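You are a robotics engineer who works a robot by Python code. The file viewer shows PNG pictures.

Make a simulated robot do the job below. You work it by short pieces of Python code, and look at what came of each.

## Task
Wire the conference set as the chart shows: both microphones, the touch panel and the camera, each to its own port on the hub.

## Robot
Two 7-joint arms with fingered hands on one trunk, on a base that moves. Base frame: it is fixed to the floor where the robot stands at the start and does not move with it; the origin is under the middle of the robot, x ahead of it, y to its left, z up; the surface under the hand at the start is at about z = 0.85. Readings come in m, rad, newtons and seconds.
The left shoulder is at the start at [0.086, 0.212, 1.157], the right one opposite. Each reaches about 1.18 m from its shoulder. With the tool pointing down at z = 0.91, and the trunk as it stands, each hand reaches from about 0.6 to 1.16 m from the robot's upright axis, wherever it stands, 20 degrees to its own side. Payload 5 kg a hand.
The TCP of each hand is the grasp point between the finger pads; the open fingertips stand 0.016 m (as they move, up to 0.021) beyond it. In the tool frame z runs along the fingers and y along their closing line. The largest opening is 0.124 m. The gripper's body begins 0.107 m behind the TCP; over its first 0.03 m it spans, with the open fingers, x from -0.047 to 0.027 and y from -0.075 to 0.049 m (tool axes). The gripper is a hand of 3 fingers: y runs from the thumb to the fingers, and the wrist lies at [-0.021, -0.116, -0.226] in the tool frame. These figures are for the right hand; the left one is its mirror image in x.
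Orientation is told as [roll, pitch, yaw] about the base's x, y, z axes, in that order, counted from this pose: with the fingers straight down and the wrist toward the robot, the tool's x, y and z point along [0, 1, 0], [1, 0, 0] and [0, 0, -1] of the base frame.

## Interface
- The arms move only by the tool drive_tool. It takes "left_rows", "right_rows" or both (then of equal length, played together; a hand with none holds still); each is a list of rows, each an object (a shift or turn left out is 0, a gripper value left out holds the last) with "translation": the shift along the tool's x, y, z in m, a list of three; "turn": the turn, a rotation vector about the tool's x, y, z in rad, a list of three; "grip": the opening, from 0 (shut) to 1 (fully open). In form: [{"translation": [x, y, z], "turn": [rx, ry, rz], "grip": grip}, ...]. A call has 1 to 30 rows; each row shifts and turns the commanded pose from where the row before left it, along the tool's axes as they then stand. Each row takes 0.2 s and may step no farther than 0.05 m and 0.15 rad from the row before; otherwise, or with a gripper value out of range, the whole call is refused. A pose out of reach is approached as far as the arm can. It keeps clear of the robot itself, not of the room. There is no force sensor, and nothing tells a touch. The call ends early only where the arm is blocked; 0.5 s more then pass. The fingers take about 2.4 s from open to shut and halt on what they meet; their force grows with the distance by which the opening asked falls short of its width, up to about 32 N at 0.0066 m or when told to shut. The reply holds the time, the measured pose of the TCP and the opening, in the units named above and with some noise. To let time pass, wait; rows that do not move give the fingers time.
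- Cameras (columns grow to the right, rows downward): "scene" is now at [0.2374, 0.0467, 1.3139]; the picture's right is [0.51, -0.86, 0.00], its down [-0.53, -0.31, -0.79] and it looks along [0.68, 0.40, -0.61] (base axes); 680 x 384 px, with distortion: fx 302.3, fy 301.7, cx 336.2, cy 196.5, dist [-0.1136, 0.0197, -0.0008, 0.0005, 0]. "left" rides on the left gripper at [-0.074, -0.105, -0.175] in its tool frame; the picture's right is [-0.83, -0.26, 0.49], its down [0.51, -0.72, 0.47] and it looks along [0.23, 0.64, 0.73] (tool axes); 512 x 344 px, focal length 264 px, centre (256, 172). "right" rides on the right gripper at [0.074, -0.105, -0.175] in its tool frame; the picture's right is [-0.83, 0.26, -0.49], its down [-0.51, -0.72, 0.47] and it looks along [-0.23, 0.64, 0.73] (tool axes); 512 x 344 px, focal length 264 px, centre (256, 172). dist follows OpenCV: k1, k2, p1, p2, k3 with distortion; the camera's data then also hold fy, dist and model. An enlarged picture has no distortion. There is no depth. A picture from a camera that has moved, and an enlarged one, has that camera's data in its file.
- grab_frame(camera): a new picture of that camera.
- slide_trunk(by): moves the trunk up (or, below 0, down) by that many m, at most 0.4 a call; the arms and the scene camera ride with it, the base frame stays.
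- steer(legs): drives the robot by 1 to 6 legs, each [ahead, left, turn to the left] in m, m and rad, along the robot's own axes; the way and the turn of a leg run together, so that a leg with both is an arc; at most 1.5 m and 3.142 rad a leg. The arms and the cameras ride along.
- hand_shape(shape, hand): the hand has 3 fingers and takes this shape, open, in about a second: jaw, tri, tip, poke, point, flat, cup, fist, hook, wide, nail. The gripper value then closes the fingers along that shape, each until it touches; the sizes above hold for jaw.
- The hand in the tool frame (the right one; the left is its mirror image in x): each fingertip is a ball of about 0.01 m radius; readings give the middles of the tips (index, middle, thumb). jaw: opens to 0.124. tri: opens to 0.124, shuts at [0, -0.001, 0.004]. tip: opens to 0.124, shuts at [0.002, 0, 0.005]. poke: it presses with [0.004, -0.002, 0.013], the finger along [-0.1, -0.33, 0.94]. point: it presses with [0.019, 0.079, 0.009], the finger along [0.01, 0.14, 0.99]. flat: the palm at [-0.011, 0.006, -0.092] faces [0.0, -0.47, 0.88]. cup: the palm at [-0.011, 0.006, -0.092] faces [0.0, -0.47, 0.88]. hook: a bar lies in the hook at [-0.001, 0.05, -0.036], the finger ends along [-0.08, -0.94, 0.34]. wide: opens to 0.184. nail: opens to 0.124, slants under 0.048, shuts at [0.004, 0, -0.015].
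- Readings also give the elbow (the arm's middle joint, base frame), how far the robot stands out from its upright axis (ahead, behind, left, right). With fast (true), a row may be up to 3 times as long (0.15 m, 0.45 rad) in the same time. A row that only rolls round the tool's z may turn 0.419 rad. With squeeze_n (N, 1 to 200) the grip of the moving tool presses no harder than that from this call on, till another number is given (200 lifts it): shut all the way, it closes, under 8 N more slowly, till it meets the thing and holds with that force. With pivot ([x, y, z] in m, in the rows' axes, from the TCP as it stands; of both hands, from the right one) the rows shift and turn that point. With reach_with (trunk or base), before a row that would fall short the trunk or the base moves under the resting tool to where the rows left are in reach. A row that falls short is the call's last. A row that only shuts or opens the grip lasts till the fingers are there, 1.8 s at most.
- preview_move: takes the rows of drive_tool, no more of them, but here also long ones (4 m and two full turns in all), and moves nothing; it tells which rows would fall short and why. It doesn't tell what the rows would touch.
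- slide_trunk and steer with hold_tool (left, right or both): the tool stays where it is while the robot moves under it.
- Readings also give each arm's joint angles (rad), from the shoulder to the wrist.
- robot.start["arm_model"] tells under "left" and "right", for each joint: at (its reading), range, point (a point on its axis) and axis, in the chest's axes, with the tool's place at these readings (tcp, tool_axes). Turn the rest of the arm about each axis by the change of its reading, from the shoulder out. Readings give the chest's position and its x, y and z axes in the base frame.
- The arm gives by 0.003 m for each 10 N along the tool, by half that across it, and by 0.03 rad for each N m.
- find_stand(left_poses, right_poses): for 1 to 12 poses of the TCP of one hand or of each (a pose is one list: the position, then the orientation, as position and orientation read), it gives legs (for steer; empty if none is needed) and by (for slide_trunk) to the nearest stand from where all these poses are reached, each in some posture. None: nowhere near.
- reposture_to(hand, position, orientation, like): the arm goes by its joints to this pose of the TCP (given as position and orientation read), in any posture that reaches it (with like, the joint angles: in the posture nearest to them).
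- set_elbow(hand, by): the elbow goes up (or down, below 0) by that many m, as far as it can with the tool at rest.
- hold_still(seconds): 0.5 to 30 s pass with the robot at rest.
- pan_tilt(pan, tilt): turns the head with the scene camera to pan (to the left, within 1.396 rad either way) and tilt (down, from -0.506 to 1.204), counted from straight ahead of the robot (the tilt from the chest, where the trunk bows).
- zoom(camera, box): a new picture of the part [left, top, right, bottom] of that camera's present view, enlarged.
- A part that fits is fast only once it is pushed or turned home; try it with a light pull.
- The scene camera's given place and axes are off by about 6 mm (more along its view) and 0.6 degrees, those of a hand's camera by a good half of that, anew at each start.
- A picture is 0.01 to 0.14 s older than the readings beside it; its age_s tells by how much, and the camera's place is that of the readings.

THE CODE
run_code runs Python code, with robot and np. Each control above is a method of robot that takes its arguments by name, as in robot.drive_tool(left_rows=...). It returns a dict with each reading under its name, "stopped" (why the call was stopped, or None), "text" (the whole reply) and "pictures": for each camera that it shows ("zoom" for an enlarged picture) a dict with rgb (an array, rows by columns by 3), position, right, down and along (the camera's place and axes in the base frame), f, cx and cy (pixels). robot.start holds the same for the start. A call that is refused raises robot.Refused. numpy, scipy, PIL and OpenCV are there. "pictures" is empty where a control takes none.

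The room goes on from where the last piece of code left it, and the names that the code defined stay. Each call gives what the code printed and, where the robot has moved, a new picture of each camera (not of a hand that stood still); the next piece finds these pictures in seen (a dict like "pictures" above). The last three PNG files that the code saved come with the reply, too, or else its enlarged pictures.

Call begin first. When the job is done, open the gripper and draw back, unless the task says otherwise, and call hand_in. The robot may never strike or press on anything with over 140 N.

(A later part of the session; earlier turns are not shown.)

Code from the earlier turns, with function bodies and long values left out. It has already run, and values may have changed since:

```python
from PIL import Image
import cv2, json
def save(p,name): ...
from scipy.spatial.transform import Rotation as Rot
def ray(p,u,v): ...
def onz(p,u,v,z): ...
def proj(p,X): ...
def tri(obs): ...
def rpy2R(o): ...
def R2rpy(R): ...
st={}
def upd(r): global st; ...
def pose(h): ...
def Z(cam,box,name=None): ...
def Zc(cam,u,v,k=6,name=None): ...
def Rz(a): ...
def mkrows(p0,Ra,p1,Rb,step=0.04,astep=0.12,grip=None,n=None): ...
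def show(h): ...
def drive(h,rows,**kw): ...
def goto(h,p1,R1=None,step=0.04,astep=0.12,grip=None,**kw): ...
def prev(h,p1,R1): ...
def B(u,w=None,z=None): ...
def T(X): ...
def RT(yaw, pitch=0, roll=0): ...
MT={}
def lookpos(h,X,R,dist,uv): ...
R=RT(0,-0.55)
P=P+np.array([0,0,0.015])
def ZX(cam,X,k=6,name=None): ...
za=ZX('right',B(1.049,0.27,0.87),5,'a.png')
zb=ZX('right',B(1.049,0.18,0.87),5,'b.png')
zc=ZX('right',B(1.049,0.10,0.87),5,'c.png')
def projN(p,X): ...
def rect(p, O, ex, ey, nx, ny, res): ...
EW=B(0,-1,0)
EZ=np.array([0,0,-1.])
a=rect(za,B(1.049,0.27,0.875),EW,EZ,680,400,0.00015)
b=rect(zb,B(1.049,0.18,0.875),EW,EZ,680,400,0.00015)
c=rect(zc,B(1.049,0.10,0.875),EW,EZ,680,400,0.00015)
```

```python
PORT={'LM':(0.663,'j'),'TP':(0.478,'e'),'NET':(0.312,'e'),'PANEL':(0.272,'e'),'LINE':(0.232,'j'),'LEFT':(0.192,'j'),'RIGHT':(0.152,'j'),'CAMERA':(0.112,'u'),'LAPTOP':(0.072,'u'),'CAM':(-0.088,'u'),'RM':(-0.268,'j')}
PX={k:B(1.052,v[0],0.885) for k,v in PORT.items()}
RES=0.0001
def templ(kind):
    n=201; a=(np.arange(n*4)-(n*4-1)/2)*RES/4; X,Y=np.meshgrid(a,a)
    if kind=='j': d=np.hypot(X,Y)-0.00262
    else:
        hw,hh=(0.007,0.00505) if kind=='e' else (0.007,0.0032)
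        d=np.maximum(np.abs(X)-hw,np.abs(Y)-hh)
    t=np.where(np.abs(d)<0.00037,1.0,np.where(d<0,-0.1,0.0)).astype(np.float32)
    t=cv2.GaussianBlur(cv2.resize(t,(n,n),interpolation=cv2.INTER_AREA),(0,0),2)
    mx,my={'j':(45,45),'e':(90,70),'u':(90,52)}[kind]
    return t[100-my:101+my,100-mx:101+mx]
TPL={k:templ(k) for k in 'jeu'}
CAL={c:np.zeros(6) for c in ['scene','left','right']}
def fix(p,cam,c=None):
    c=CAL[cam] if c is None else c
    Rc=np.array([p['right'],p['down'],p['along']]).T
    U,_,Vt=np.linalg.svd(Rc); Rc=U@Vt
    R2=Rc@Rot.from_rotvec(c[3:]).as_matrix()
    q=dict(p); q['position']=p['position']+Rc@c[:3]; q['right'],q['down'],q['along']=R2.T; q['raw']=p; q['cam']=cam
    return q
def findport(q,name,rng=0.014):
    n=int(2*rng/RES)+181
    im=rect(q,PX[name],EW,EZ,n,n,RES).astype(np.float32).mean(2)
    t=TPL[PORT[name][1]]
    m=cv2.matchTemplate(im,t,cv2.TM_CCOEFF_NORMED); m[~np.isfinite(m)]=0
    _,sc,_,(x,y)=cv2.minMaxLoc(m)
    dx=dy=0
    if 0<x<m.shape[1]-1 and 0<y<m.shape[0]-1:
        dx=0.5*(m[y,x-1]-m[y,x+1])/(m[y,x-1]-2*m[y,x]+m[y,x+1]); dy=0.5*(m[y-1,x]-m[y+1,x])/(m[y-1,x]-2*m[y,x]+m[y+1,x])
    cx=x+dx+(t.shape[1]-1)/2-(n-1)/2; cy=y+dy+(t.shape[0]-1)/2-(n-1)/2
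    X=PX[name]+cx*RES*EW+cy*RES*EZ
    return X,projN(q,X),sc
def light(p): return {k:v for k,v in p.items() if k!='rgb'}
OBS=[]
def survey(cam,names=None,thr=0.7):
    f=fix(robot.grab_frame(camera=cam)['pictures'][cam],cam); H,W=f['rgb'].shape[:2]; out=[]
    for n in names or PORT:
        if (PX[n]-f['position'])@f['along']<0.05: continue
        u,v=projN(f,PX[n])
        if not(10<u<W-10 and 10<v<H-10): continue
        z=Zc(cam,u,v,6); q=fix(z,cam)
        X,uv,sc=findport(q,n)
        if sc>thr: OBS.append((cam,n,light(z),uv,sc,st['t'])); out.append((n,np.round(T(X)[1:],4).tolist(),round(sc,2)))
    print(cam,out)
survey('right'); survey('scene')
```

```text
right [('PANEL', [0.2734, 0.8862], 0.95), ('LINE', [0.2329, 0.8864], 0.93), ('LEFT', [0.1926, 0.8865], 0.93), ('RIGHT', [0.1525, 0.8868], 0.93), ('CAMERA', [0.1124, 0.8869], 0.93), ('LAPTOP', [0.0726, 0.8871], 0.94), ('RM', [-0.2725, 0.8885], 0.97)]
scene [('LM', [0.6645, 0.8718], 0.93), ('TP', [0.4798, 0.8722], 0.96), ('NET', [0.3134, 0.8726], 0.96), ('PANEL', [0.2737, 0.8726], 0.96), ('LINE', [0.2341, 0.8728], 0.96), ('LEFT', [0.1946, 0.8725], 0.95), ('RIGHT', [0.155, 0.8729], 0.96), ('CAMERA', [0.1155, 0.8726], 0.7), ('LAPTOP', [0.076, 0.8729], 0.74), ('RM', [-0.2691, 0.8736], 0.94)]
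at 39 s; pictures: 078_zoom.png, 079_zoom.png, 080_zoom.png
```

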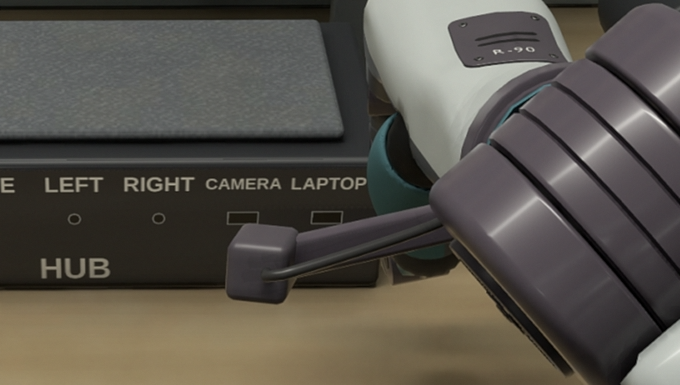

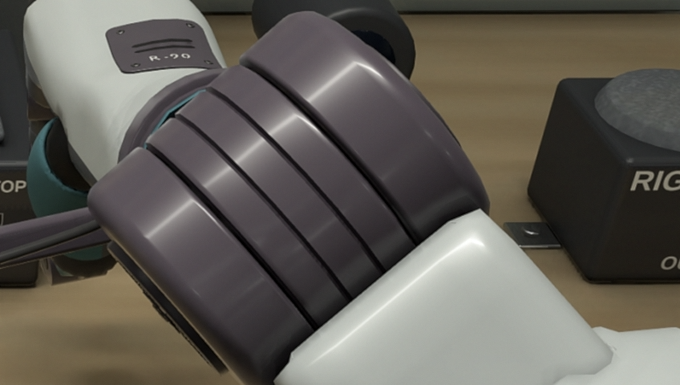

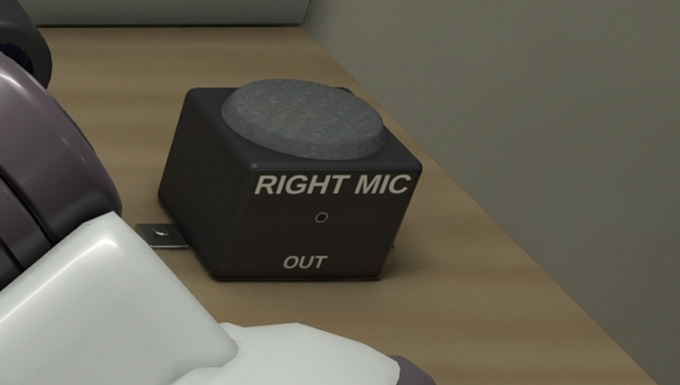

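```python
def blank():
    Image.fromarray(np.zeros((8,8,3),np.uint8)).save('z.png')
def settle(t=0.5): upd(robot.hold_still(seconds=t))
poses=[(B(0.90,0.10,0.98),RT(0,0)),(B(0.92,0.05,0.97),RT(0.6,-0.3)),(B(0.92,0.32,0.98),RT(-0.5,-0.3)),(B(0.9,0.25,1.02),RT(0.0,-0.3,-0.5)),(B(0.85,0.0,1.0),RT(0.0,-0.5,0.4)),(B(0.92,-0.20,0.98),RT(0.3,-0.3)),(B(0.9,-0.25,0.98),RT(-0.3,-0.4))]
for P,R in poses:
    t=prev('right',P,R)
    if not t.startswith('every row'): print('skip',t[:200]); continue
    goto('right',P,R); settle(); survey('right',thr=0.85)
show('right'); survey('scene',thr=0.85); blank()
```

```text
right [('NET', [0.3107, 0.8832], 0.97), ('PANEL', [0.2705, 0.8834], 0.97), ('LINE', [0.2302, 0.8838], 0.95), ('LEFT', [0.1902, 0.884], 0.95), ('RIGHT', [0.1502, 0.8844], 0.95), ('CAMERA', [0.1104, 0.8846], 0.96), ('LAPTOP', [0.0708, 0.8849], 0.86)]
right [('NET', [0.3145, 0.8857], 0.98), ('PANEL', [0.2744, 0.8858], 0.98), ('LINE', [0.2342, 0.8861], 0.95), ('LEFT', [0.1942, 0.8861], 0.95), ('RIGHT', [0.1542, 0.8864], 0.96), ('CAMERA', [0.1144, 0.8865], 0.96), ('CAM', [-0.0904, 0.8874], 0.97)]
right [('TP', [0.4723, 0.8774], 0.9), ('NET', [0.3018, 0.8791], 0.96), ('PANEL', [0.2613, 0.8794], 0.97)]
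right [('TP', [0.4747, 0.8834], 0.95), ('NET', [0.3067, 0.8847], 0.98), ('PANEL', [0.2668, 0.885], 0.98), ('LINE', [0.2271, 0.8853], 0.96), ('LEFT', [0.1874, 0.8855], 0.97), ('RIGHT', [0.1481, 0.8859], 0.97), ('CAMERA', [0.1087, 0.8862], 0.98), ('CAM', [-0.093, 0.8878], 0.97)]
right [('NET', [0.3131, 0.8851], 0.98), ('PANEL', [0.2731, 0.8852], 0.98), ('LINE', [0.2331, 0.8854], 0.96), ('LEFT', [0.1932, 0.8855], 0.96), ('RIGHT', [0.1533, 0.8857], 0.96), ('CAMERA', [0.1136, 0.8858], 0.97), ('LAPTOP', [0.0739, 0.886], 0.97)]
right [('RIGHT', [0.1582, 0.8879], 0.95), ('CAMERA', [0.1181, 0.888], 0.93), ('LAPTOP', [0.0779, 0.8883], 0.94), ('CAM', [-0.0883, 0.8891], 0.96)]
right [('CAM', [-0.0892, 0.8849], 0.95), ('RM', [-0.2712, 0.886], 0.96)]
right p [0.9325 0.0295 0.9839] o [ 0.126 -0.384 -0.022] w 0.0108 q [1.229, 1.014, -0.421, 1.969, 0.538, -1.251, 0.908]
scene [('LM', [0.6642, 0.8716], 0.93), ('TP', [0.4797, 0.872], 0.95), ('NET', [0.3134, 0.8725], 0.95), ('PANEL', [0.2736, 0.8724], 0.96), ('LINE', [0.2339, 0.8727], 0.95), ('LEFT', [0.1944, 0.8725], 0.95), ('RIGHT', [0.1549, 0.8728], 0.95), ('CAMERA', [0.1153, 0.8728], 0.94), ('LAPTOP', [0.0758, 0.8728], 0.95), ('CAM', [-0.0885, 0.8732], 0.94), ('RM', [-0.2692, 0.8735], 0.94)]
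at 57 s; pictures: scene, right, z.png
```

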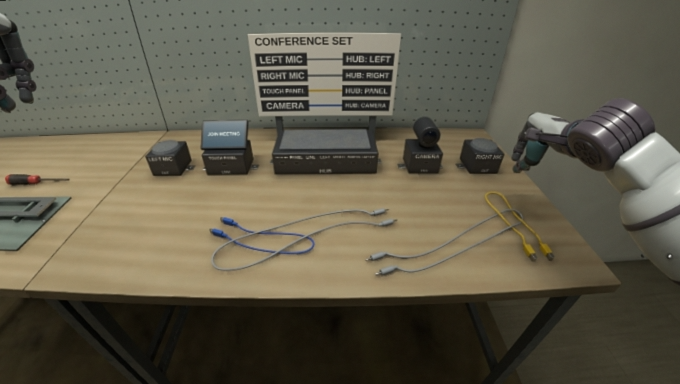

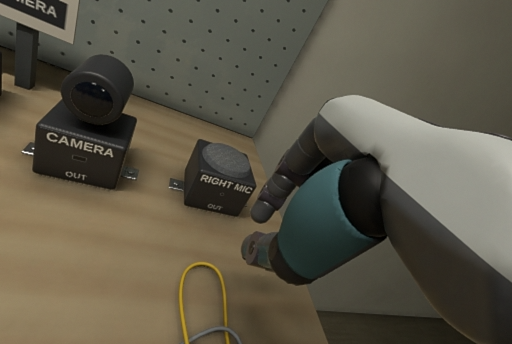

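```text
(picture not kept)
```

```python
poses=[(B(0.88,0.66,1.0),RT(0,-0.3)),(B(0.90,0.55,0.98),RT(0,0)),(B(0.92,0.45,0.97),RT(-0.6,-0.3)),(B(0.92,0.25,0.98),RT(0.4,-0.3)),(B(0.9,0.25,1.02),RT(0.0,-0.3,0.5)),(B(0.85,0.4,1.0),RT(0.0,-0.5,-0.4)),(B(0.92,0.35,0.97),RT(-0.3,-0.4)),(B(0.92,0.75,0.98),RT(-0.3,-0.4))]
for P,R in poses:
    t=prev('left',P,R)
    if not t.startswith('every row'): print('skip',t[:200]); continue
    goto('left',P,R); settle(); survey('left',thr=0.85)
show('left')
for pan,tilt in [(0.5,0.3),(-0.5,0.3),(0.5,0.9),(-0.5,0.9),(0,0.3),(0,0.66)]:
    upd(robot.pan_tilt(pan=pan,tilt=tilt)); settle(); survey('scene',thr=0.85)
blank()
```

```text
left [('LM', [0.6527, 0.8789], 0.93), ('TP', [0.4671, 0.8814], 0.97)]
left [('TP', [0.4721, 0.8781], 0.93), ('NET', [0.304, 0.8808], 0.96), ('PANEL', [0.2643, 0.8814], 0.96), ('LINE', [0.2248, 0.8821], 0.95)]
left [('NET', [0.3043, 0.8827], 0.98), ('PANEL', [0.2645, 0.8829], 0.98), ('LINE', [0.2249, 0.8832], 0.97), ('LEFT', [0.1853, 0.8834], 0.97), ('RIGHT', [0.1461, 0.8837], 0.97), ('CAMERA', [0.1069, 0.8839], 0.97), ('LAPTOP', [0.0679, 0.8843], 0.97)]
left [('NET', [0.3146, 0.8796], 0.93), ('PANEL', [0.2739, 0.8802], 0.94), ('LINE', [0.2333, 0.8811], 0.93), ('LEFT', [0.1929, 0.8817], 0.94), ('RIGHT', [0.1527, 0.8826], 0.94), ('CAMERA', [0.1128, 0.8832], 0.92), ('LAPTOP', [0.073, 0.884], 0.92)]
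left [('LM', [0.6776, 0.8769], 0.89), ('TP', [0.4848, 0.8797], 0.91), ('NET', [0.3137, 0.8822], 0.97), ('PANEL', [0.2734, 0.8827], 0.97), ('LINE', [0.2331, 0.8834], 0.95), ('LEFT', [0.1931, 0.8838], 0.95), ('RIGHT', [0.1533, 0.8845], 0.95), ('CAMERA', [0.1136, 0.885], 0.95), ('LAPTOP', [0.0741, 0.8856], 0.95)]
left [('NET', [0.3063, 0.8839], 0.98), ('PANEL', [0.2664, 0.8841], 0.98), ('LINE', [0.2266, 0.8844], 0.96), ('LEFT', [0.1869, 0.8847], 0.96), ('RIGHT', [0.1473, 0.8851], 0.96), ('CAMERA', [0.1077, 0.8853], 0.96), ('LAPTOP', [0.0683, 0.8856], 0.96)]
left [('NET', [0.3082, 0.8836], 0.98), ('PANEL', [0.2682, 0.8839], 0.98), ('LINE', [0.2283, 0.8843], 0.95), ('LEFT', [0.1886, 0.8845], 0.96), ('RIGHT', [0.1491, 0.8849], 0.96), ('CAMERA', [0.1096, 0.8852], 0.96), ('LAPTOP', [0.0704, 0.8856], 0.96)]
left [('LM', [0.6498, 0.88], 0.93), ('TP', [0.4651, 0.8821], 0.97)]
left p [0.6575 0.9884 0.9806] o [ 0.126 -0.378 -0.025] w 0.0114 q [1.14, 1.1, -0.18, 1.557, 1.267, -0.953, -0.279]
scene [('LM', [0.6632, 0.8683], 0.9), ('TP', [0.4783, 0.8705], 0.95), ('NET', [0.3121, 0.8722], 0.96), ('PANEL', [0.2726, 0.8726], 0.96), ('LINE', [0.233, 0.873], 0.96), ('LEFT', [0.1935, 0.8734], 0.97), ('RIGHT', [0.154, 0.8738], 0.97), ('CAMERA', [0.1145, 0.8741], 0.96), ('LAPTOP', [0.0751, 0.8747], 0.97), ('CAM', [-0.089, 0.8763], 0.97)]
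scene [('TP', [0.4819, 0.8775], 0.98), ('NET', [0.3155, 0.8772], 0.97), ('PANEL', [0.2759, 0.8771], 0.97), ('LINE', [0.2362, 0.8771], 0.97), ('LEFT', [0.1967, 0.8769], 0.97), ('RIGHT', [0.1571, 0.8769], 0.96), ('CAMERA', [0.1177, 0.8767], 0.96), ('LAPTOP', [0.0782, 0.8768], 0.96), ('CAM', [-0.086, 0.8766], 0.95), ('RM', [-0.2661, 0.8763], 0.94)]
scene [('LM', [0.6611, 0.8678], 0.94), ('TP', [0.4765, 0.8693], 0.96), ('NET', [0.3104, 0.8706], 0.97), ('PANEL', [0.2708, 0.8707], 0.97), ('LINE', [0.2311, 0.8711], 0.97), ('LEFT', [0.1915, 0.8714], 0.97), ('RIGHT', [0.152, 0.8717], 0.97), ('CAMERA', [0.1124, 0.8719], 0.97), ('LAPTOP', [0.0729, 0.8721], 0.97), ('CAM', [-0.0916, 0.8733], 0.98)]
scene [('TP', [0.4804, 0.877], 0.98), ('NET', [0.3144, 0.8762], 0.98), ('PANEL', [0.2747, 0.8759], 0.98), ('LINE', [0.2352, 0.8757], 0.97), ('LEFT', [0.1956, 0.8755], 0.97), ('RIGHT', [0.156, 0.8755], 0.97), ('CAMERA', [0.1164, 0.8753], 0.97), ('LAPTOP', [0.077, 0.875], 0.97), ('CAM', [-0.0875, 0.8742], 0.97), ('RM', [-0.2683, 0.8735], 0.95)]
scene [('LM', [0.6654, 0.8718], 0.93), ('TP', [0.4806, 0.8726], 0.95), ('NET', [0.3141, 0.8732], 0.96), ('PANEL', [0.2745, 0.8735], 0.96), ('LINE', [0.2349, 0.8736], 0.96), ('LEFT', [0.1952, 0.8736], 0.96), ('RIGHT', [0.1557, 0.8738], 0.95), ('CAMERA', [0.1162, 0.8739], 0.96), ('LAPTOP', [0.0769, 0.8743], 0.95), ('CAM', [-0.0874, 0.8748], 0.95), ('RM', [-0.2677, 0.8756], 0.96)]
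scene [('LM', [0.6645, 0.8716], 0.92), ('TP', [0.4798, 0.8722], 0.95), ('NET', [0.3135, 0.8726], 0.96), ('PANEL', [0.2736, 0.8726], 0.96), ('LINE', [0.234, 0.8728], 0.96), ('LEFT', [0.1944, 0.8725], 0.96), ('RIGHT', [0.1549, 0.8729], 0.96), ('CAMERA', [0.1153, 0.8727], 0.94), ('LAPTOP', [0.0758, 0.8729], 0.95), ('CAM', [-0.0885, 0.8733], 0.94), ('RM', [-0.2691, 0.8736], 0.94)]
at 89 s; pictures: scene, left, z.png
```

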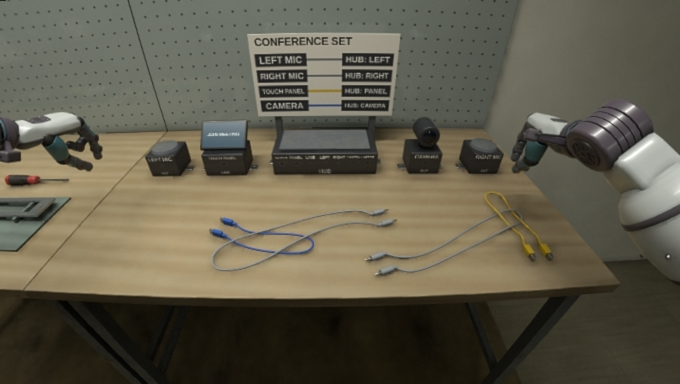

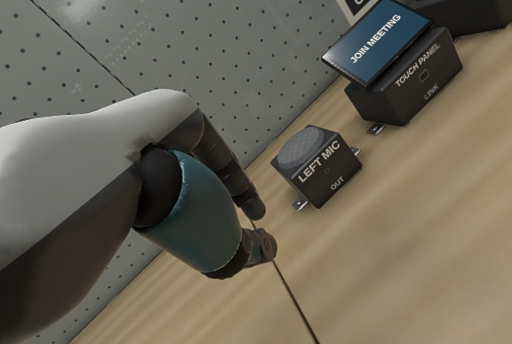

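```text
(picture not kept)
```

```python
from scipy.optimize import least_squares
cams=['scene','left','right']; names=list(PORT)
def resid(x,prior=True):
    out=[]
    for cam,n,p,uv,sc,t in OBS:
        q=fix(p,cam,x[6*cams.index(cam):6*cams.index(cam)+6]); X=x[18+3*names.index(n):21+3*names.index(n)]
        out+=list((projN(q,X)-uv)/p['f']*np.linalg.norm(X-q['position'])*1000)
    if prior: out+=list(x[:18]/np.tile([.006]*3+[.01]*3,3)*0.3)
    return np.array(out)
x0=np.concatenate([np.zeros(18)]+[PX[n] for n in names])
sol=least_squares(resid,x0,loss='soft_l1',f_scale=0.3,x_scale=0.001)
x=sol.x; e=resid(x,False).reshape(-1,2)
for i,c in enumerate(cams): print(c,x[6*i:6*i+6],'rms mm',np.sqrt((e[[o[0]==c for o in OBS]]**2).mean()))
for i,n in enumerate(names): print(n,T(x[18+3*i:21+3*i]))
import itertools
for k,g in itertools.groupby(zip(OBS,e),key=lambda a:(a[0][0],a[0][5])):
    g=np.array([a[1] for a in g]); print(k,len(g),g.mean(0).round(2),g.std(0).round(2))
```

```text
scene [-0.0003 -0.0004 -0.0036  0.0116  0.0032 -0.0026] rms mm 0.1646937642010469
left [ 0.0006  0.0022 -0.0013  0.0063 -0.0045  0.0023] rms mm 0.3765864048807679
right [-0.0012 -0.0005 -0.0002 -0.0016 -0.0013 -0.0019] rms mm 0.6235610829759441
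LM [1.0393 0.6516 0.8899]
TP [1.042  0.4722 0.8894]
NET [1.0436 0.309  0.8894]
PANEL [1.0438 0.27   0.8894]
LINE [1.0444 0.231  0.8893]
LEFT [1.0444 0.1919 0.8895]
RIGHT [1.0449 0.1529 0.8895]
CAMERA [1.0453 0.1139 0.8894]
LAPTOP [1.0457 0.0749 0.8894]
CAM [ 1.0485 -0.0886  0.8886]
RM [ 1.05   -0.2688  0.8886]
('right', 38.6) 7 [0.18 0.25] [0.15 0.19]
('scene', 38.6) 10 [ 0.08 -0.01] [0.07 0.1 ]
('right', 40.6) 7 [-0.94  0.05] [0.14 0.03]
('right', 42.7) 7 [ 0.08 -0.05] [0.03 0.06]
('right', 45.8) 3 [-0.14 -1.48] [0.17 0.22]
('right', 48.2) 8 [0.61 0.13] [0.18 0.28]
('right', 51.4) 7 [-0.13 -0.38] [0.05 0.02]
('right', 54.3) 4 [-0.52  1.38] [0.21 0.11]
('right', 56.7) 2 [ 0.62 -1.68] [0.02 0.26]
('scene', 56.7) 11 [-0.07 -0.11] [0.08 0.07]
('left', 58.9) 2 [-0.88  0.28] [0.3  0.17]
('left', 61.2) 4 [ 0.23 -0.26] [0.08 0.05]
('left', 63.4) 7 [-0.1  0.3] [0.06 0.18]
('left', 66.7) 7 [-0.03 -0.72] [0.11 0.11]
('left', 69.5) 9 [0.15 0.14] [0.14 0.18]
('left', 72.1) 7 [-0.18  0.17] [0.09 0.09]
('left', 74.4) 7 [0.02 0.01] [0.07 0.13]
('left', 77.4) 2 [ 0.43 -1.34] [0.12 0.15]
('scene', 79.3) 10 [-0.13  0.21] [0.16 0.13]
('scene', 81.4) 10 [0.09 0.15] [0.07 0.13]
('scene', 83.6) 10 [-0.15 -0.17] [0.13 0.1 ]
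('scene', 85.8) 10 [ 0.19 -0.2 ] [0.14 0.1 ]
('scene', 87.7) 11 [-0.01  0.15] [0.08 0.11]
('scene', 89.5) 11 [-0.02 -0.02] [0.07 0.09]
at 89 s; pictures: none, as the robot has not moved
```

```python
for i in range(5):
    settle()
    p=robot.grab_frame(camera='right')['pictures']['right']; s=robot.grab_frame(camera='scene')['pictures']['scene']
    print(p['position'],p['along'],np.array(st['right_position']),st['right_orientation'],s['position'],s['along'])
def resid2(x,prior=True):
    out=[]
    for cam,n,p,uv,sc,t in OBS:
        i=cams.index(cam)
        q=fix(p,cam,x[6*i:6*i+6]); q['f']=p['f']*(1+x[-3+i]); X=x[18+3*names.index(n):21+3*names.index(n)]
        out+=list((projN(q,X)-uv)/p['f']*np.linalg.norm(X-q['position'])*1000)
    if prior: out+=list(x[:18]/np.tile([.006]*3+[.01]*3,3)*0.3)
    return np.array(out)
sol2=least_squares(resid2,np.concatenate([x,np.zeros(3)]),loss='soft_l1',f_scale=0.3,x_scale=0.001)
x2=sol2.x; e=resid2(x2,False).reshape(-1,2); print(x2[-3:])
for i,c in enumerate(cams): print(c,x2[6*i:6*i+6],'rms mm',np.sqrt((e[[o[0]==c for o in OBS]]**2).mean()))
for i,n in enumerate(names): print(n,T(x2[18+3*i:21+3*i]))
```

```text
[0.7679 0.0833 1.1111] [ 0.8729 -0.1583 -0.4615] [0.9321 0.0287 0.9818] [0.126, -0.384, -0.022] [0.2682 0.2605 1.3139] [ 0.7562  0.2263 -0.6139]
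[0.7679 0.0833 1.1111] [ 0.8729 -0.1584 -0.4615] [0.9321 0.0287 0.9818] [0.126, -0.384, -0.022] [0.2682 0.2605 1.3139] [ 0.7562  0.2263 -0.6139]
[0.7679 0.0833 1.1111] [ 0.8729 -0.1583 -0.4615] [0.9321 0.0287 0.9818] [0.126, -0.384, -0.022] [0.2682 0.2605 1.3139] [ 0.7562  0.2263 -0.6139]
[0.7679 0.0833 1.1111] [ 0.8729 -0.1583 -0.4615] [0.9321 0.0287 0.9818] [0.126, -0.384, -0.022] [0.2682 0.2605 1.3139] [ 0.7562  0.2263 -0.6139]
[0.7679 0.0833 1.1111] [ 0.8729 -0.1584 -0.4615] [0.9321 0.0287 0.9818] [0.126, -0.384, -0.022] [0.2682 0.2605 1.3139] [ 0.7562  0.2263 -0.6139]
[-0.0014  0.0082 -0.0076]
scene [-0.0003 -0.0005 -0.0026  0.0114  0.0034 -0.0025] rms mm 0.15313587211012547
left [ 0.0003  0.0017 -0.0039  0.0052 -0.0033  0.0024] rms mm 0.3424858603345669
right [-0.002  -0.0002  0.0021 -0.0009  0.001  -0.0017] rms mm 0.6219705767630556
LM [1.0402 0.652  0.8894]
TP [1.0423 0.4721 0.8893]
NET [1.0436 0.3089 0.8895]
PANEL [1.0439 0.2699 0.8894]
LINE [1.0444 0.2309 0.8894]
LEFT [1.0446 0.1919 0.8894]
RIGHT [1.0452 0.1529 0.8894]
CAMERA [1.0456 0.1138 0.8892]
LAPTOP [1.0462 0.0747 0.8892]
CAM [ 1.0479 -0.0885  0.889 ]
RM [ 1.0491 -0.2684  0.8892]
at 92 s; pictures: scene
```

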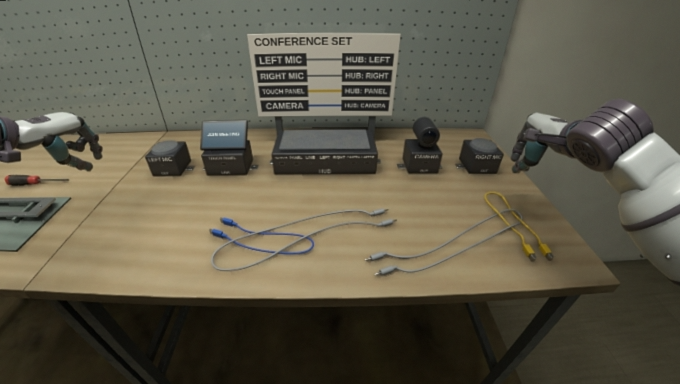

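```python
for i,c in enumerate(cams): CAL[c]=x[6*i:6*i+6].copy()
for i,n in enumerate(names): PX[n]=x2[18+3*i:21+3*i].copy()
TH=0.290
EW=B(0,-1,0); EU=B(1,0,0)
for n in names: print(n,T(PX[n]))
P,R=pose('right')
for d in [(0,0.003,0),(0,0.003,0),(0,0,0.003),(0.003,0,0),(0,0.02,0),(0,0.02,0)]:
    drive('right',[{'translation':(R.T@B(*d)).tolist()}]); settle(); survey('right',['CAM','RM'])
    p=robot.grab_frame(camera='right')['pictures']['right']; Pn,Rn=pose('right'); print('   ',T(p['position']),T(Pn),Rn.T@(p['position']-Pn))
blank()
```

```text
LM [1.0336 0.6624 0.8894]
TP [1.0375 0.4825 0.8893]
NET [1.0404 0.3193 0.8895]
PANEL [1.0411 0.2803 0.8894]
LINE [1.042  0.2413 0.8894]
LEFT [1.0427 0.2023 0.8894]
RIGHT [1.0436 0.1633 0.8894]
CAMERA [1.0444 0.1242 0.8892]
LAPTOP [1.0454 0.0852 0.8892]
CAM [ 1.0487 -0.078   0.889 ]
RM [ 1.0517 -0.2579  0.8892]
right [('CAM', [-0.0778, 0.8889], 0.95), ('RM', [-0.2576, 0.8895], 0.96)]
    [ 0.7593 -0.1357  1.1111] [ 0.9012 -0.2354  0.9821] [ 0.0736 -0.1053 -0.1738]
right [('CAM', [-0.0775, 0.8886], 0.95), ('RM', [-0.2569, 0.8894], 0.96)]
    [ 0.7601 -0.1327  1.1107] [ 0.9021 -0.2339  0.9816] [ 0.0752 -0.1055 -0.174 ]
right [('CAM', [-0.0771, 0.8877], 0.95), ('RM', [-0.2572, 0.8883], 0.96)]
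    [ 0.7584 -0.1325  1.1139] [ 0.9008 -0.2335  0.9857] [ 0.0748 -0.1062 -0.1734]
right [('CAM', [-0.0783, 0.8882], 0.95), ('RM', [-0.2588, 0.8887], 0.97)]
    [ 0.7608 -0.1341  1.1147] [ 0.9034 -0.2332  0.9848] [ 0.0731 -0.1054 -0.1749]
right [('CAM', [-0.0772, 0.8881], 0.95), ('RM', [-0.2572, 0.8887], 0.96)]
    [ 0.7621 -0.1136  1.1141] [ 0.9039 -0.2146  0.9845] [ 0.0752 -0.1053 -0.1742]
right [('CAM', [-0.0773, 0.8872], 0.95), ('RM', [-0.2575, 0.8878], 0.96)]
    [ 0.7617 -0.0927  1.1138] [ 0.9032 -0.1932  0.985 ] [ 0.0747 -0.1052 -0.1734]
at 99 s; pictures: scene, right, z.png
```

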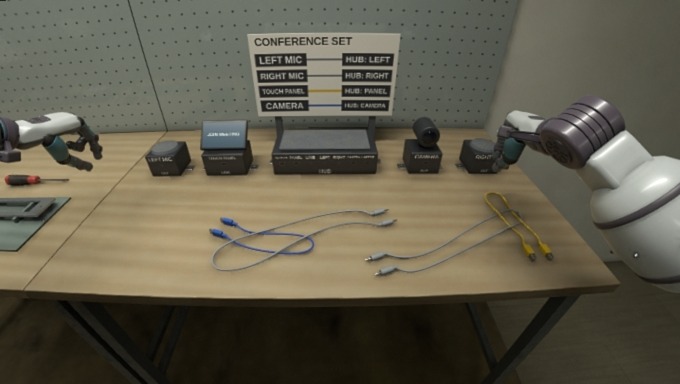

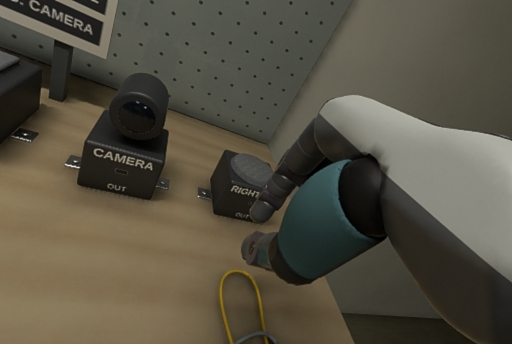

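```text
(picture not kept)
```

```python
TH=0.310; EW=B(0,-1,0); EU=B(1,0,0)
views=sorted({(o[0],o[5]) for o in OBS if o[0]!='scene'})
print(len(views),len(OBS))
from scipy.sparse import lil_matrix
def resid3(x,prior=True):
    out=[];cache={}
    for cam,n,p,uv,sc,t in OBS:
        i=cams.index(cam); key=(cam,t)
        if key not in cache:
            c=x[6*i:6*i+6].copy()
            if cam!='scene': j=views.index(key); c=c+x[51+6*j:57+6*j]
            q=fix(p,cam,c); cache[key]=(q['position'],q['right'],q['down'],q['along'])
        o,r_,d_,a_=cache[key]; X=x[18+3*names.index(n):21+3*names.index(n)]-o
        pr=np.array([X@r_,X@d_])/(X@a_)*p['f']+[p['cx'],p['cy']]
        out+=list((pr-uv)/p['f']*np.linalg.norm(X)*1000/(0.15 if cam=='scene' else 0.05))
    if prior:
        out+=list(x[:18]/np.tile([.005]*3+[.008]*3,3))
        out+=list(x[51:]/np.tile([.0005]*3+[.0015]*3,len(views)))
    return np.array(out)
sol3=least_squares(resid3,np.concatenate([x,np.zeros(6*len(views))]),x_scale=0.001,max_nfev=15)
x3=sol3.x; e=resid3(x3,False).reshape(-1,2)
for i,c in enumerate(cams): print(c,x3[6*i:6*i+6],'rms',np.sqrt((e[[o[0]==c for o in OBS]]**2).mean()))
for i,n in enumerate(names): print(n,T(x3[18+3*i:21+3*i]))
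print(x3[51:].reshape(-1,6).std(0))
```

```text
22 185
scene [-0.0005 -0.0007 -0.0041  0.0125  0.0033 -0.0026] rms 0.5442751391832387
left [-0.0008  0.0027 -0.0008  0.0098 -0.0027  0.0018] rms 0.18650995284469968
right [-0.0013 -0.0014 -0.0008 -0.0011  0.0008 -0.0007] rms 0.2205089971398603
LM [1.047  0.6419 0.8905]
TP [1.0471 0.4619 0.8904]
NET [1.047  0.2988 0.8904]
PANEL [1.0469 0.2597 0.8904]
LINE [1.047  0.2207 0.8904]
LEFT [1.0469 0.1817 0.8904]
RIGHT [1.047  0.1426 0.8903]
CAMERA [1.0469 0.1036 0.8903]
LAPTOP [1.047  0.0645 0.8902]
CAM [ 1.047  -0.0987  0.8901]
RM [ 1.0467 -0.2787  0.8902]
[0.0004 0.0003 0.0004 0.001  0.0007 0.0007]
at 99 s; pictures: none, as the robot has not moved
```

```python
for i,c in enumerate(cams): CAL[c]=x3[6*i:6*i+6].copy()
for i,n in enumerate(names): PX[n]=x3[18+3*i:21+3*i].copy()
ZT=0.850
def G(cam): return fix(robot.grab_frame(camera=cam)['pictures'][cam],cam)
def ZQ(cam,X,k=6,name=None,f=None):
    f=f or G(cam); u,v=projN(f,X); return fix(Zc(cam,u,v,k,name),cam)
def topdown(qs,u0,w0,z,nx,ny,res,grid=0.05,name=None):
    O=B(u0,w0,z); out=np.zeros((ny,nx,3),np.uint8)
    for q in (qs if isinstance(qs,list) else [qs]):
        im=rect(q,O,EW,-EU,nx,ny,res); q1=dict(q); q1['rgb']=np.full_like(q['rgb'],255); m=rect(q1,O,EW,-EU,nx,ny,res).min(2)>250
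        out[m]=im[m]
    if grid:
        for k in range(int(np.ceil((w0-nx/2*res)/grid)),int((w0+nx/2*res)//grid)+1):
            c=int(round((w0-k*grid)/res+(nx-1)/2)); cv2.line(out,(c,0),(c,8),(255,255,255),1); cv2.putText(out,'%.2f'%(k*grid),(c-14,20),0,0.35,(255,255,255),1)
        for k in range(int(np.ceil((u0-ny/2*res)/grid)),int((u0+ny/2*res)//grid)+1):
            c=int(round((u0-k*grid)/res+(ny-1)/2)); cv2.line(out,(0,c),(8,c),(255,255,255),1); cv2.putText(out,'%.2f'%(k*grid),(10,c+4),0,0.35,(255,255,255),1)
    if name: Image.fromarray(out).save(name)
    return out
def tablemap(name='map.png',w0=0.15):
    f=G('scene'); qs=[f]+[ZQ('scene',B(u,w0+w,ZT),2.6,f=f) for w in(-0.36,0.36,0) for u in (0.85,)]
    return topdown(qs,0.86,w0,ZT+0.003,1200,480,0.001,name=name)
goto('right',B(0.80,-0.35,0.97),RT(0.0,0)); settle()
f=G('right'); za=ZQ('right',B(0.745,-0.265,0.857),3.5,'a.png',f); zb=ZQ('right',B(0.84,-0.24,0.853),3,'b.png',f)
tablemap()
```

```text
at 101 s; pictures: scene, right, a.png, b.png, map.png
```

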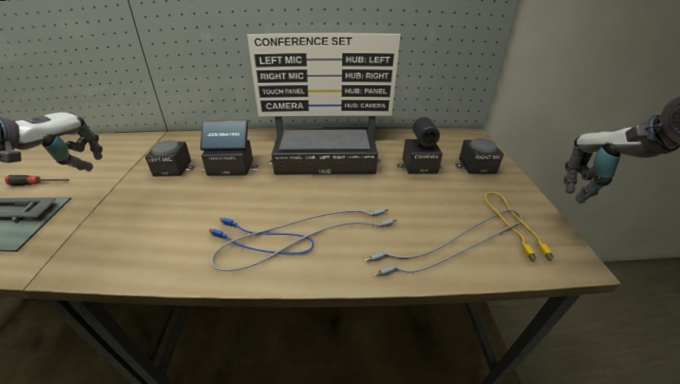

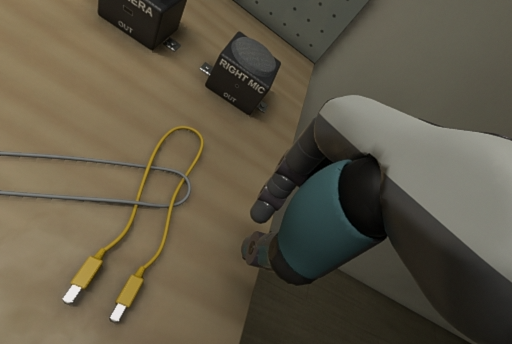

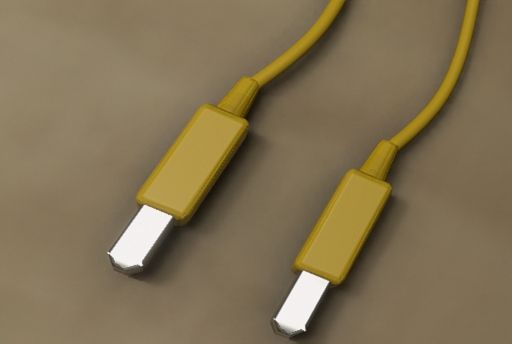

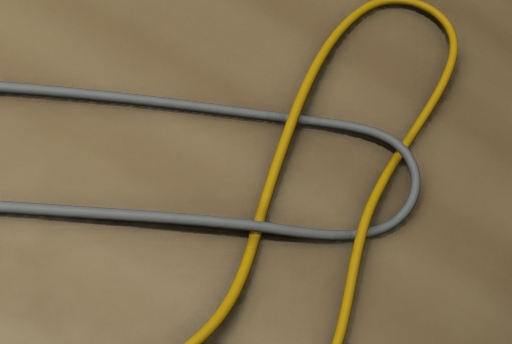

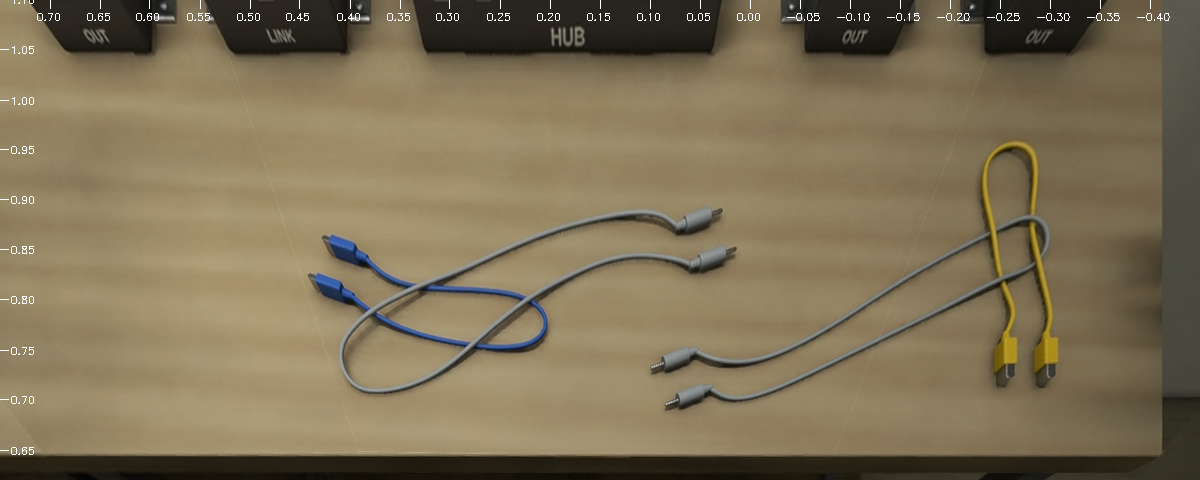

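```python
goto('right',B(0.80,-0.2,1.02),RT(0.3)); goto('right',B(0.90,-0.01,0.94),RT(0.3)); settle(); show('right')
f=G('right'); q=ZQ('right',B(0.865,0.045,0.857),3.5,None,f)
topdown(q,0.865,0.045,ZT+0.0065,700,600,0.00015,0.01,'a.png');
```

```text
right p [0.8621 0.2648 0.9435] o [ 0.    -0.004  0.607] w 0.0108 q [1.55, 0.665, -0.712, 1.798, 0.874, -1.504, 0.44]
at 105 s; pictures: scene, right, a.png
```

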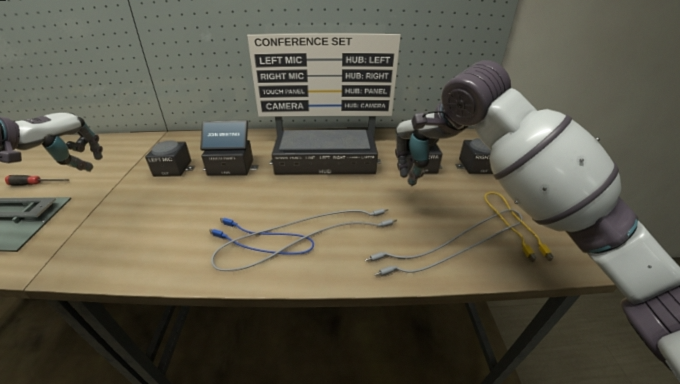

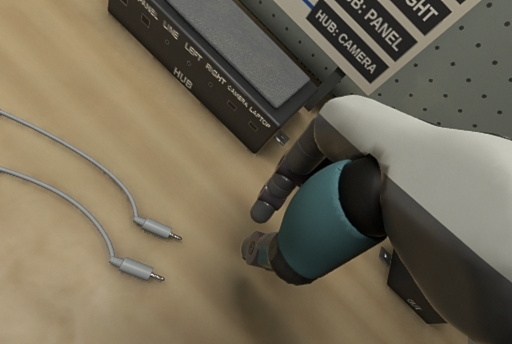

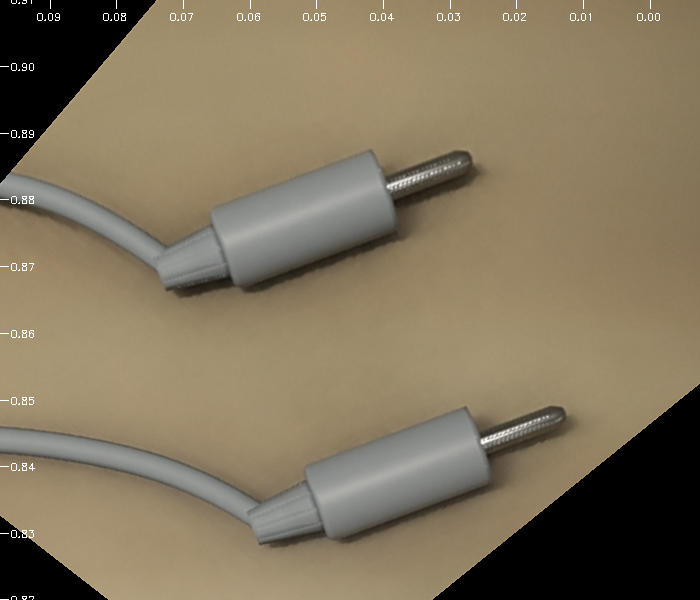

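```python
from scipy.spatial import ConvexHull
from scipy.ndimage import map_coordinates, gaussian_filter
def ring(x,r,n=24):
    a=np.arange(n)*2*np.pi/n; return np.c_[np.full(n,x),r*np.cos(a),r*np.sin(a)]
def rectp(x,w,h,c=0.0):
    if c==0: return np.array([[x,sy*w/2,sz*h/2] for sy in(-1,1) for sz in(-1,1)])
    return np.array([[x,sy*(w/2-c+c*np.cos(a)),sz*(h/2-c+c*np.sin(a))] for sy in(-1,1) for sz in(-1,1) for a in (0,np.pi/4,np.pi/2)])
DIM={'j':np.array([0.025,0.0055,0.014,0.00175])}
def model(kind,d=None):
    d=DIM[kind] if d is None else d
    if kind=='j':
        Lb,rb,Lp,rp=d
        return [np.vstack([ring(0,rb),ring(-Lb,rb)]),np.vstack([ring(0,rp),ring(Lp-0.0017,rp),ring(Lp,rp*0.5)]),np.vstack([ring(-Lb,0.0036),ring(-Lb-0.009,0.0025)])]
    Lb,Wb,Hb,Ln,Wn,Hn,ch=d; c=0.0015
    return [np.vstack([rectp(0,Wb-2*c,Hb-2*c),rectp(-c,Wb,Hb,c),rectp(-Lb+c,Wb,Hb,c),rectp(-Lb,Wb-2*c,Hb-2*c)]),np.vstack([rectp(0,Wn,Hn),rectp(Ln-ch,Wn,Hn),rectp(Ln,Wn-ch,Hn-ch)]),np.vstack([ring(-Lb,0.0036),ring(-Lb-0.009,0.0025)])]
def PR(x):
    # plug pose in table frame: u,w,z of the body's front face, yaw, pitch(+ = nose down), roll
    return B(x[:3]), Rz(TH)@Rot.from_euler('ZYX',x[3:6]).as_matrix()
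def outline(q,kind,x,d=None,sp=4,parts=(0,1,2)):
    P,R=PR(x); M=model(kind,d); hs=[]
    for m in M:
        uv=projN(q,P+m@R.T); hs.append((uv,ConvexHull(uv)))
    out=[]
    for k in parts:
        uv,h=hs[k]; vs=h.vertices
        for a,b in zip(vs,np.roll(vs,-1)):
            e=uv[b]-uv[a]; L=np.linalg.norm(e)
            if L<1e-6: continue
            nrm=np.array([e[1],-e[0]])/L; n=int(L/sp+np.random.RandomState(a).rand())
            for t in (np.arange(n)+0.5)/max(n,1):
                pt=uv[a]+t*e
                if any(j!=k and np.max(hs[j][1].equations[:,:2]@pt+hs[j][1].equations[:,2])<2 for j in range(len(M))): continue
                out.append((k,a,b,t,pt,nrm))
    return out
def fitplug(qs,kind,x0,free=(0,1,2,3,4),dims=(),rngs=(0.002,0.001,0.0006,0.0004),parts=(0,1),masks=None,verbose=True):
    x=np.array(x0,float); d=DIM[kind].copy(); free=list(free); dims=list(dims)
    ims=[gaussian_filter(q['rgb'].astype(float),(0.8,0.8,0)) for q in qs]
    for rg in rngs:
        data=[]
        for i,(q,im) in enumerate(zip(qs,ims)):
            sc=q['f']/((B(x[:3])-q['position'])@q['along']); n=max(rg*sc,1.5); s=np.arange(-n,n+0.01,0.25)
            for k,a,b,t,pt,nrm in outline(q,kind,x,d,sp=max(1.5,0.0005*sc),parts=parts):
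                if masks and masks[i] and masks[i](pt): continue
                pp=pt+s[:,None]*nrm-0.5
                if pp.min()<1 or pp[:,0].max()>im.shape[1]-2 or pp[:,1].max()>im.shape[0]-2: continue
                f=lambda o:np.stack([map_coordinates(im[...,c],[pp[:,1]+o*nrm[1],pp[:,0]+o*nrm[0]],order=1) for c in range(3)],1)
                A,Bq=f(0.7),f(-0.7); g=np.linalg.norm(A-Bq,axis=1)+2*np.linalg.norm((A-Bq)-(A-Bq).mean(1,keepdims=True),axis=1)
                j=np.argmax(g*np.exp(-0.5*(s/n)**2))
                if j in(0,len(s)-1) or g[j]<4: continue
                data.append((i,k,a,b,t,pt+s[j]*nrm,nrm,min(g[j],20)/20/sc*1000))
        I=np.array([t[0] for t in data]);K=np.array([t[1] for t in data]);off=np.cumsum([0]+[len(m) for m in model(kind,d)])
        Ai=np.array([t[2] for t in data])+off[K];Bi=np.array([t[3] for t in data])+off[K];Tt=np.array([t[4] for t in data])[:,None]
        E=np.array([t[5] for t in data]);N=np.array([t[6] for t in data]);Wt=np.array([t[7] for t in data])
        def res(y):
            xx=x.copy();dd=d.copy();xx[free]=y[:len(free)];dd[dims]=y[len(free):]
            P,R=PR(xx);M=P+np.vstack(model(kind,dd))@R.T;r=np.zeros(len(I))
            for i,q in enumerate(qs):
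                uv=projN(q,M);m=I==i
                r[m]=((uv[Ai[m]]*(1-Tt[m])+uv[Bi[m]]*Tt[m]-E[m])*N[m]).sum(1)*Wt[m]
            return np.r_[r,(xx-np.array(x0))/np.array([.02,.02,.02,1,1,1])]
        so=least_squares(res,np.r_[x[free],d[dims]],loss='cauchy',f_scale=0.15,x_scale=np.r_[np.array([1e-3]*3+[.05]*3)[free],[1e-3]*len(dims)])
        x[free]=so.x[:len(free)];d[dims]=so.x[len(free):]
    r=so.fun[:-6]
    if verbose: print('fit',x,'deg',np.degrees(x[3:]).round(1),'n',[int((I==i).sum()) for i in range(len(qs))],'inl',[round(float((np.abs(r[I==i])<0.2).mean()),2) for i in range(len(qs))],d if dims else '')
    return (x,d) if dims else x
def crop(q,X,half,size=500,gain=1.0):
    # enlarged crop around X as a new camera dict
    sc=q['f']/((X-q['position'])@q['along']); k=size/(2*half*sc); c=projN(q,X)
    A=np.array([[k,0,size/2-k*c[0]+0.5*k-0.5],[0,k,size/2-k*c[1]+0.5*k-0.5]])
    o=dict(q); o['rgb']=cv2.warpAffine(q['rgb'],A,(size,size),flags=cv2.INTER_CUBIC)
    if gain!=1: o['rgb']=(255*(o['rgb']/255.)**(1/gain)).astype(np.uint8)
    o['f']=q['f']*k; o['cx']=(q['cx']-c[0])*k+size/2; o['cy']=(q['cy']-c[1])*k+size/2
    if 'fy' in q: o['fy']=q['fy']*k
    return o
def overlay(qs,kind,x,name='a.png',half=0.03,size=500,d=None,X=None,gain=1.3,marks=()):
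    out=[]
    for q in qs:
        P,R=PR(x); o=crop(q,P-0.005*R[:,0] if X is None else X,half,size,gain); im=o['rgb'].copy()
        for k,a,b,t,pt,n in outline(o,kind,x,d,sp=7): cv2.circle(im,(int(round((pt[0]-.5)*8)),int(round((pt[1]-.5)*8))),6,(255,0,0),-1,cv2.LINE_AA,3)
        for m in marks:
            pt=projN(o,m); cv2.drawMarker(im,(int(pt[0]),int(pt[1])),(0,255,0),cv2.MARKER_CROSS,8,1)
        out.append(im)
    Image.fromarray(np.hstack(out)).save(name)
qs_=ZQ('scene',B(0.865,0.045,0.857),6)
xg1,d=fitplug([q],'j',[0.8815,0.0395,ZT+0.0055,-1.22,0,0],free=(0,1,3),dims=(0,1,2,3))
xg1b,d2=fitplug([q,qs_],'j',xg1,free=(0,1,2,3),dims=(0,1,2,3))
overlay([q,qs_],'j',xg1b,d=d2)
```

```text
fit [ 0.8811  0.0398  0.8555 -1.2252  0.      0.    ] deg [-70.2   0.    0. ] n [195] inl [0.98] [0.0257 0.0067 0.0142 0.0026]
fit [ 0.8811  0.04    0.8552 -1.2227  0.      0.    ] deg [-70.1   0.    0. ] n [193, 134] inl [0.96, 0.51] [0.0256 0.0068 0.0144 0.0026]
at 105 s; pictures: a.png
```

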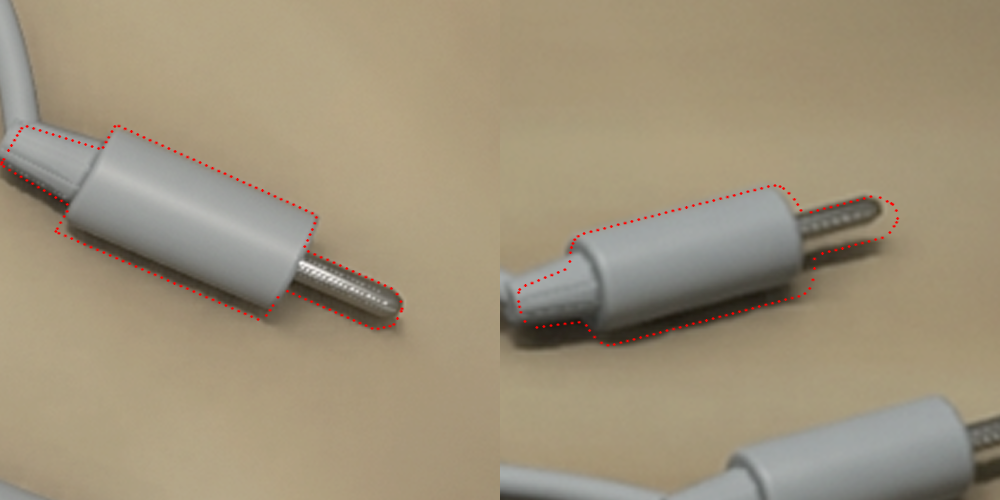

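```python
import inspect
def feat(q,lam):
    im=gaussian_filter(q['rgb'].astype(float),(0.9,0.9,0)); L=np.log(im+12)
    return np.stack([(L[...,0]-L[...,2])*100,(L[...,1]-(L[...,0]+L[...,2])/2)*100,L.mean(2)*100*lam],-1)
def fitplug(qs,kind,x0,free=(0,1,2,3,4),dims=(),rngs=(0.002,0.001,0.0006,0.0004),parts=(0,1),masks=None,lam=0.12,verbose=True):
    x=np.array(x0,float); d=DIM[kind].copy(); free=list(free); dims=list(dims)
    ims=[feat(q,lam) for q in qs]
    for rg in rngs:
        data=[]
        for i,(q,im) in enumerate(zip(qs,ims)):
            sc=q['f']/((B(x[:3])-q['position'])@q['along']); n=max(rg*sc,1.5); s=np.arange(-n,n+0.01,0.25)
            for k,a,b,t,pt,nrm in outline(q,kind,x,d,sp=max(1.5,0.0005*sc),parts=parts):
                if masks and masks[i] and masks[i](pt): continue
                pp=pt+s[:,None]*nrm-0.5
                if pp.min()<1 or pp[:,0].max()>im.shape[1]-2 or pp[:,1].max()>im.shape[0]-2: continue
                f=lambda o:np.stack([map_coordinates(im[...,c],[pp[:,1]+o*nrm[1],pp[:,0]+o*nrm[0]],order=1) for c in range(3)],1)
                g=np.linalg.norm(f(0.8)-f(-0.8),axis=1)
                j=np.argmax(g*np.exp(-0.5*(s/n)**2))
                if j in(0,len(s)-1) or g[j]<2.5: continue
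                data.append((i,k,a,b,t,pt+s[j]*nrm,nrm,min(g[j],8)/8/sc*1000))
        I=np.array([t[0] for t in data]);K=np.array([t[1] for t in data]);off=np.cumsum([0]+[len(m) for m in model(kind,d)])
        Ai=np.array([t[2] for t in data])+off[K];Bi=np.array([t[3] for t in data])+off[K];Tt=np.array([t[4] for t in data])[:,None]
        E=np.array([t[5] for t in data]);N=np.array([t[6] for t in data]);Wt=np.array([t[7] for t in data])
        def res(y):
            xx=x.copy();dd=d.copy();xx[free]=y[:len(free)];dd[dims]=y[len(free):]
            P,R=PR(xx);M=P+np.vstack(model(kind,dd))@R.T;r=np.zeros(len(I))
            for i,q in enumerate(qs):
                uv=projN(q,M);m=I==i
                r[m]=((uv[Ai[m]]*(1-Tt[m])+uv[Bi[m]]*Tt[m]-E[m])*N[m]).sum(1)*Wt[m]
            return np.r_[r,(xx-np.array(x0))/np.array([.02,.02,.02,1,1,1])]
        so=least_squares(res,np.r_[x[free],d[dims]],loss='cauchy',f_scale=max(0.15,rg*200),x_scale=np.r_[np.array([1e-3]*3+[.05]*3)[free],[1e-3]*len(dims)])
        x[free]=so.x[:len(free)];d[dims]=so.x[len(free):]
    r=so.fun[:-6]
    if verbose: print('fit',x[:3],'deg',np.degrees(x[3:]).round(1),'n',[int((I==i).sum()) for i in range(len(qs))],'inl',[round(float((np.abs(r[I==i])<0.2).mean()),2) for i in range(len(qs))],d if dims else '')
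    return (x,d) if dims else x
xg1,d=fitplug([q],'j',[0.8815,0.0395,ZT+0.0055,-1.22,0,0],free=(0,1,3),dims=(0,1,2,3))
xs,d2=fitplug([qs_],'j',xg1,free=(0,1,3),dims=(0,1,2,3))
overlay([q,qs_],'j',xg1,d=d)
```

```text
fit [0.882  0.0398 0.8555] deg [-69.4   0.    0. ] n [190] inl [0.98] [0.0262 0.006  0.0134 0.0011]
fit [0.8821 0.0411 0.8555] deg [-69.1   0.    0. ] n [134] inl [0.99] [0.0252 0.006  0.0131 0.001 ]
at 105 s; pictures: a.png
```

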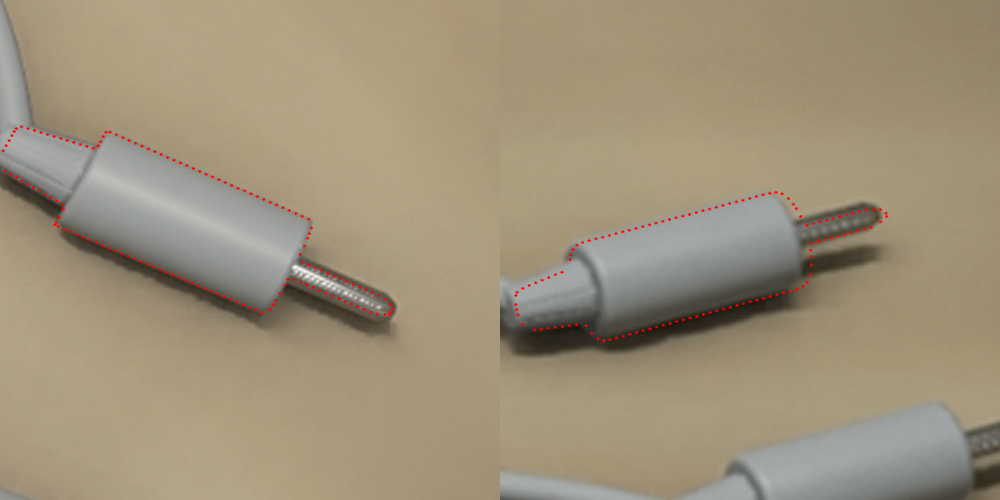

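```python
DIM['j']=np.array([0.026,0.006,0.014,0.00175])
SK=np.radians(4)
def Rgrasp(h,phi,tilt,flip=False):
    s=1 if h=='right' else -1
    return Rz(phi)@RT(s*(np.pi/2-SK)+(np.pi if flip else 0),-tilt)
def pinch(h): return np.array([0.0016 if h=='right' else -0.0016,-0.001,0.0042])
def graspTCP(h,x,back,R,zc):
    P,Rp=PR(x); C=P-back*Rp[:,0]; C[2]=zc
    return C-R@pinch(h)
def gv(w): return float((w+0.001)/0.124)
def tips(h):
    P,R=pose(h); return np.array([T(P+R@np.array(t)) for t in st[h+'_fingertips']])
xg=(xg1+xs)/2
Rg=Rgrasp('right',xg[3],0.25)
Pg=graspTCP('right',xg,0.017,Rg,ZT+0.0105)
goto('right',Pg+[0,0,0.06],Rg,grip=gv(0.022)); goto('right',Pg+[0,0,0.018],Rg,step=0.015); settle()
show('right'); print(T(Pg)); print(tips('right'))
za=ZQ('right',Pg,4,'a.png'); zb=ZQ('scene',Pg,6,'b.png')
```

```text
right p [0.8168 0.3205 0.883 ] o [-0.248 -0.015  0.604] w 0.022 q [1.545, 0.576, -0.916, 1.899, 0.565, -1.592, 0.545]
[0.8771 0.0561 0.865 ]
[[0.895  0.063  0.8789]
 [0.8708 0.0559 0.9407]
 [0.8547 0.0485 0.88  ]]
at 108 s; pictures: scene, right, a.png, b.png
```

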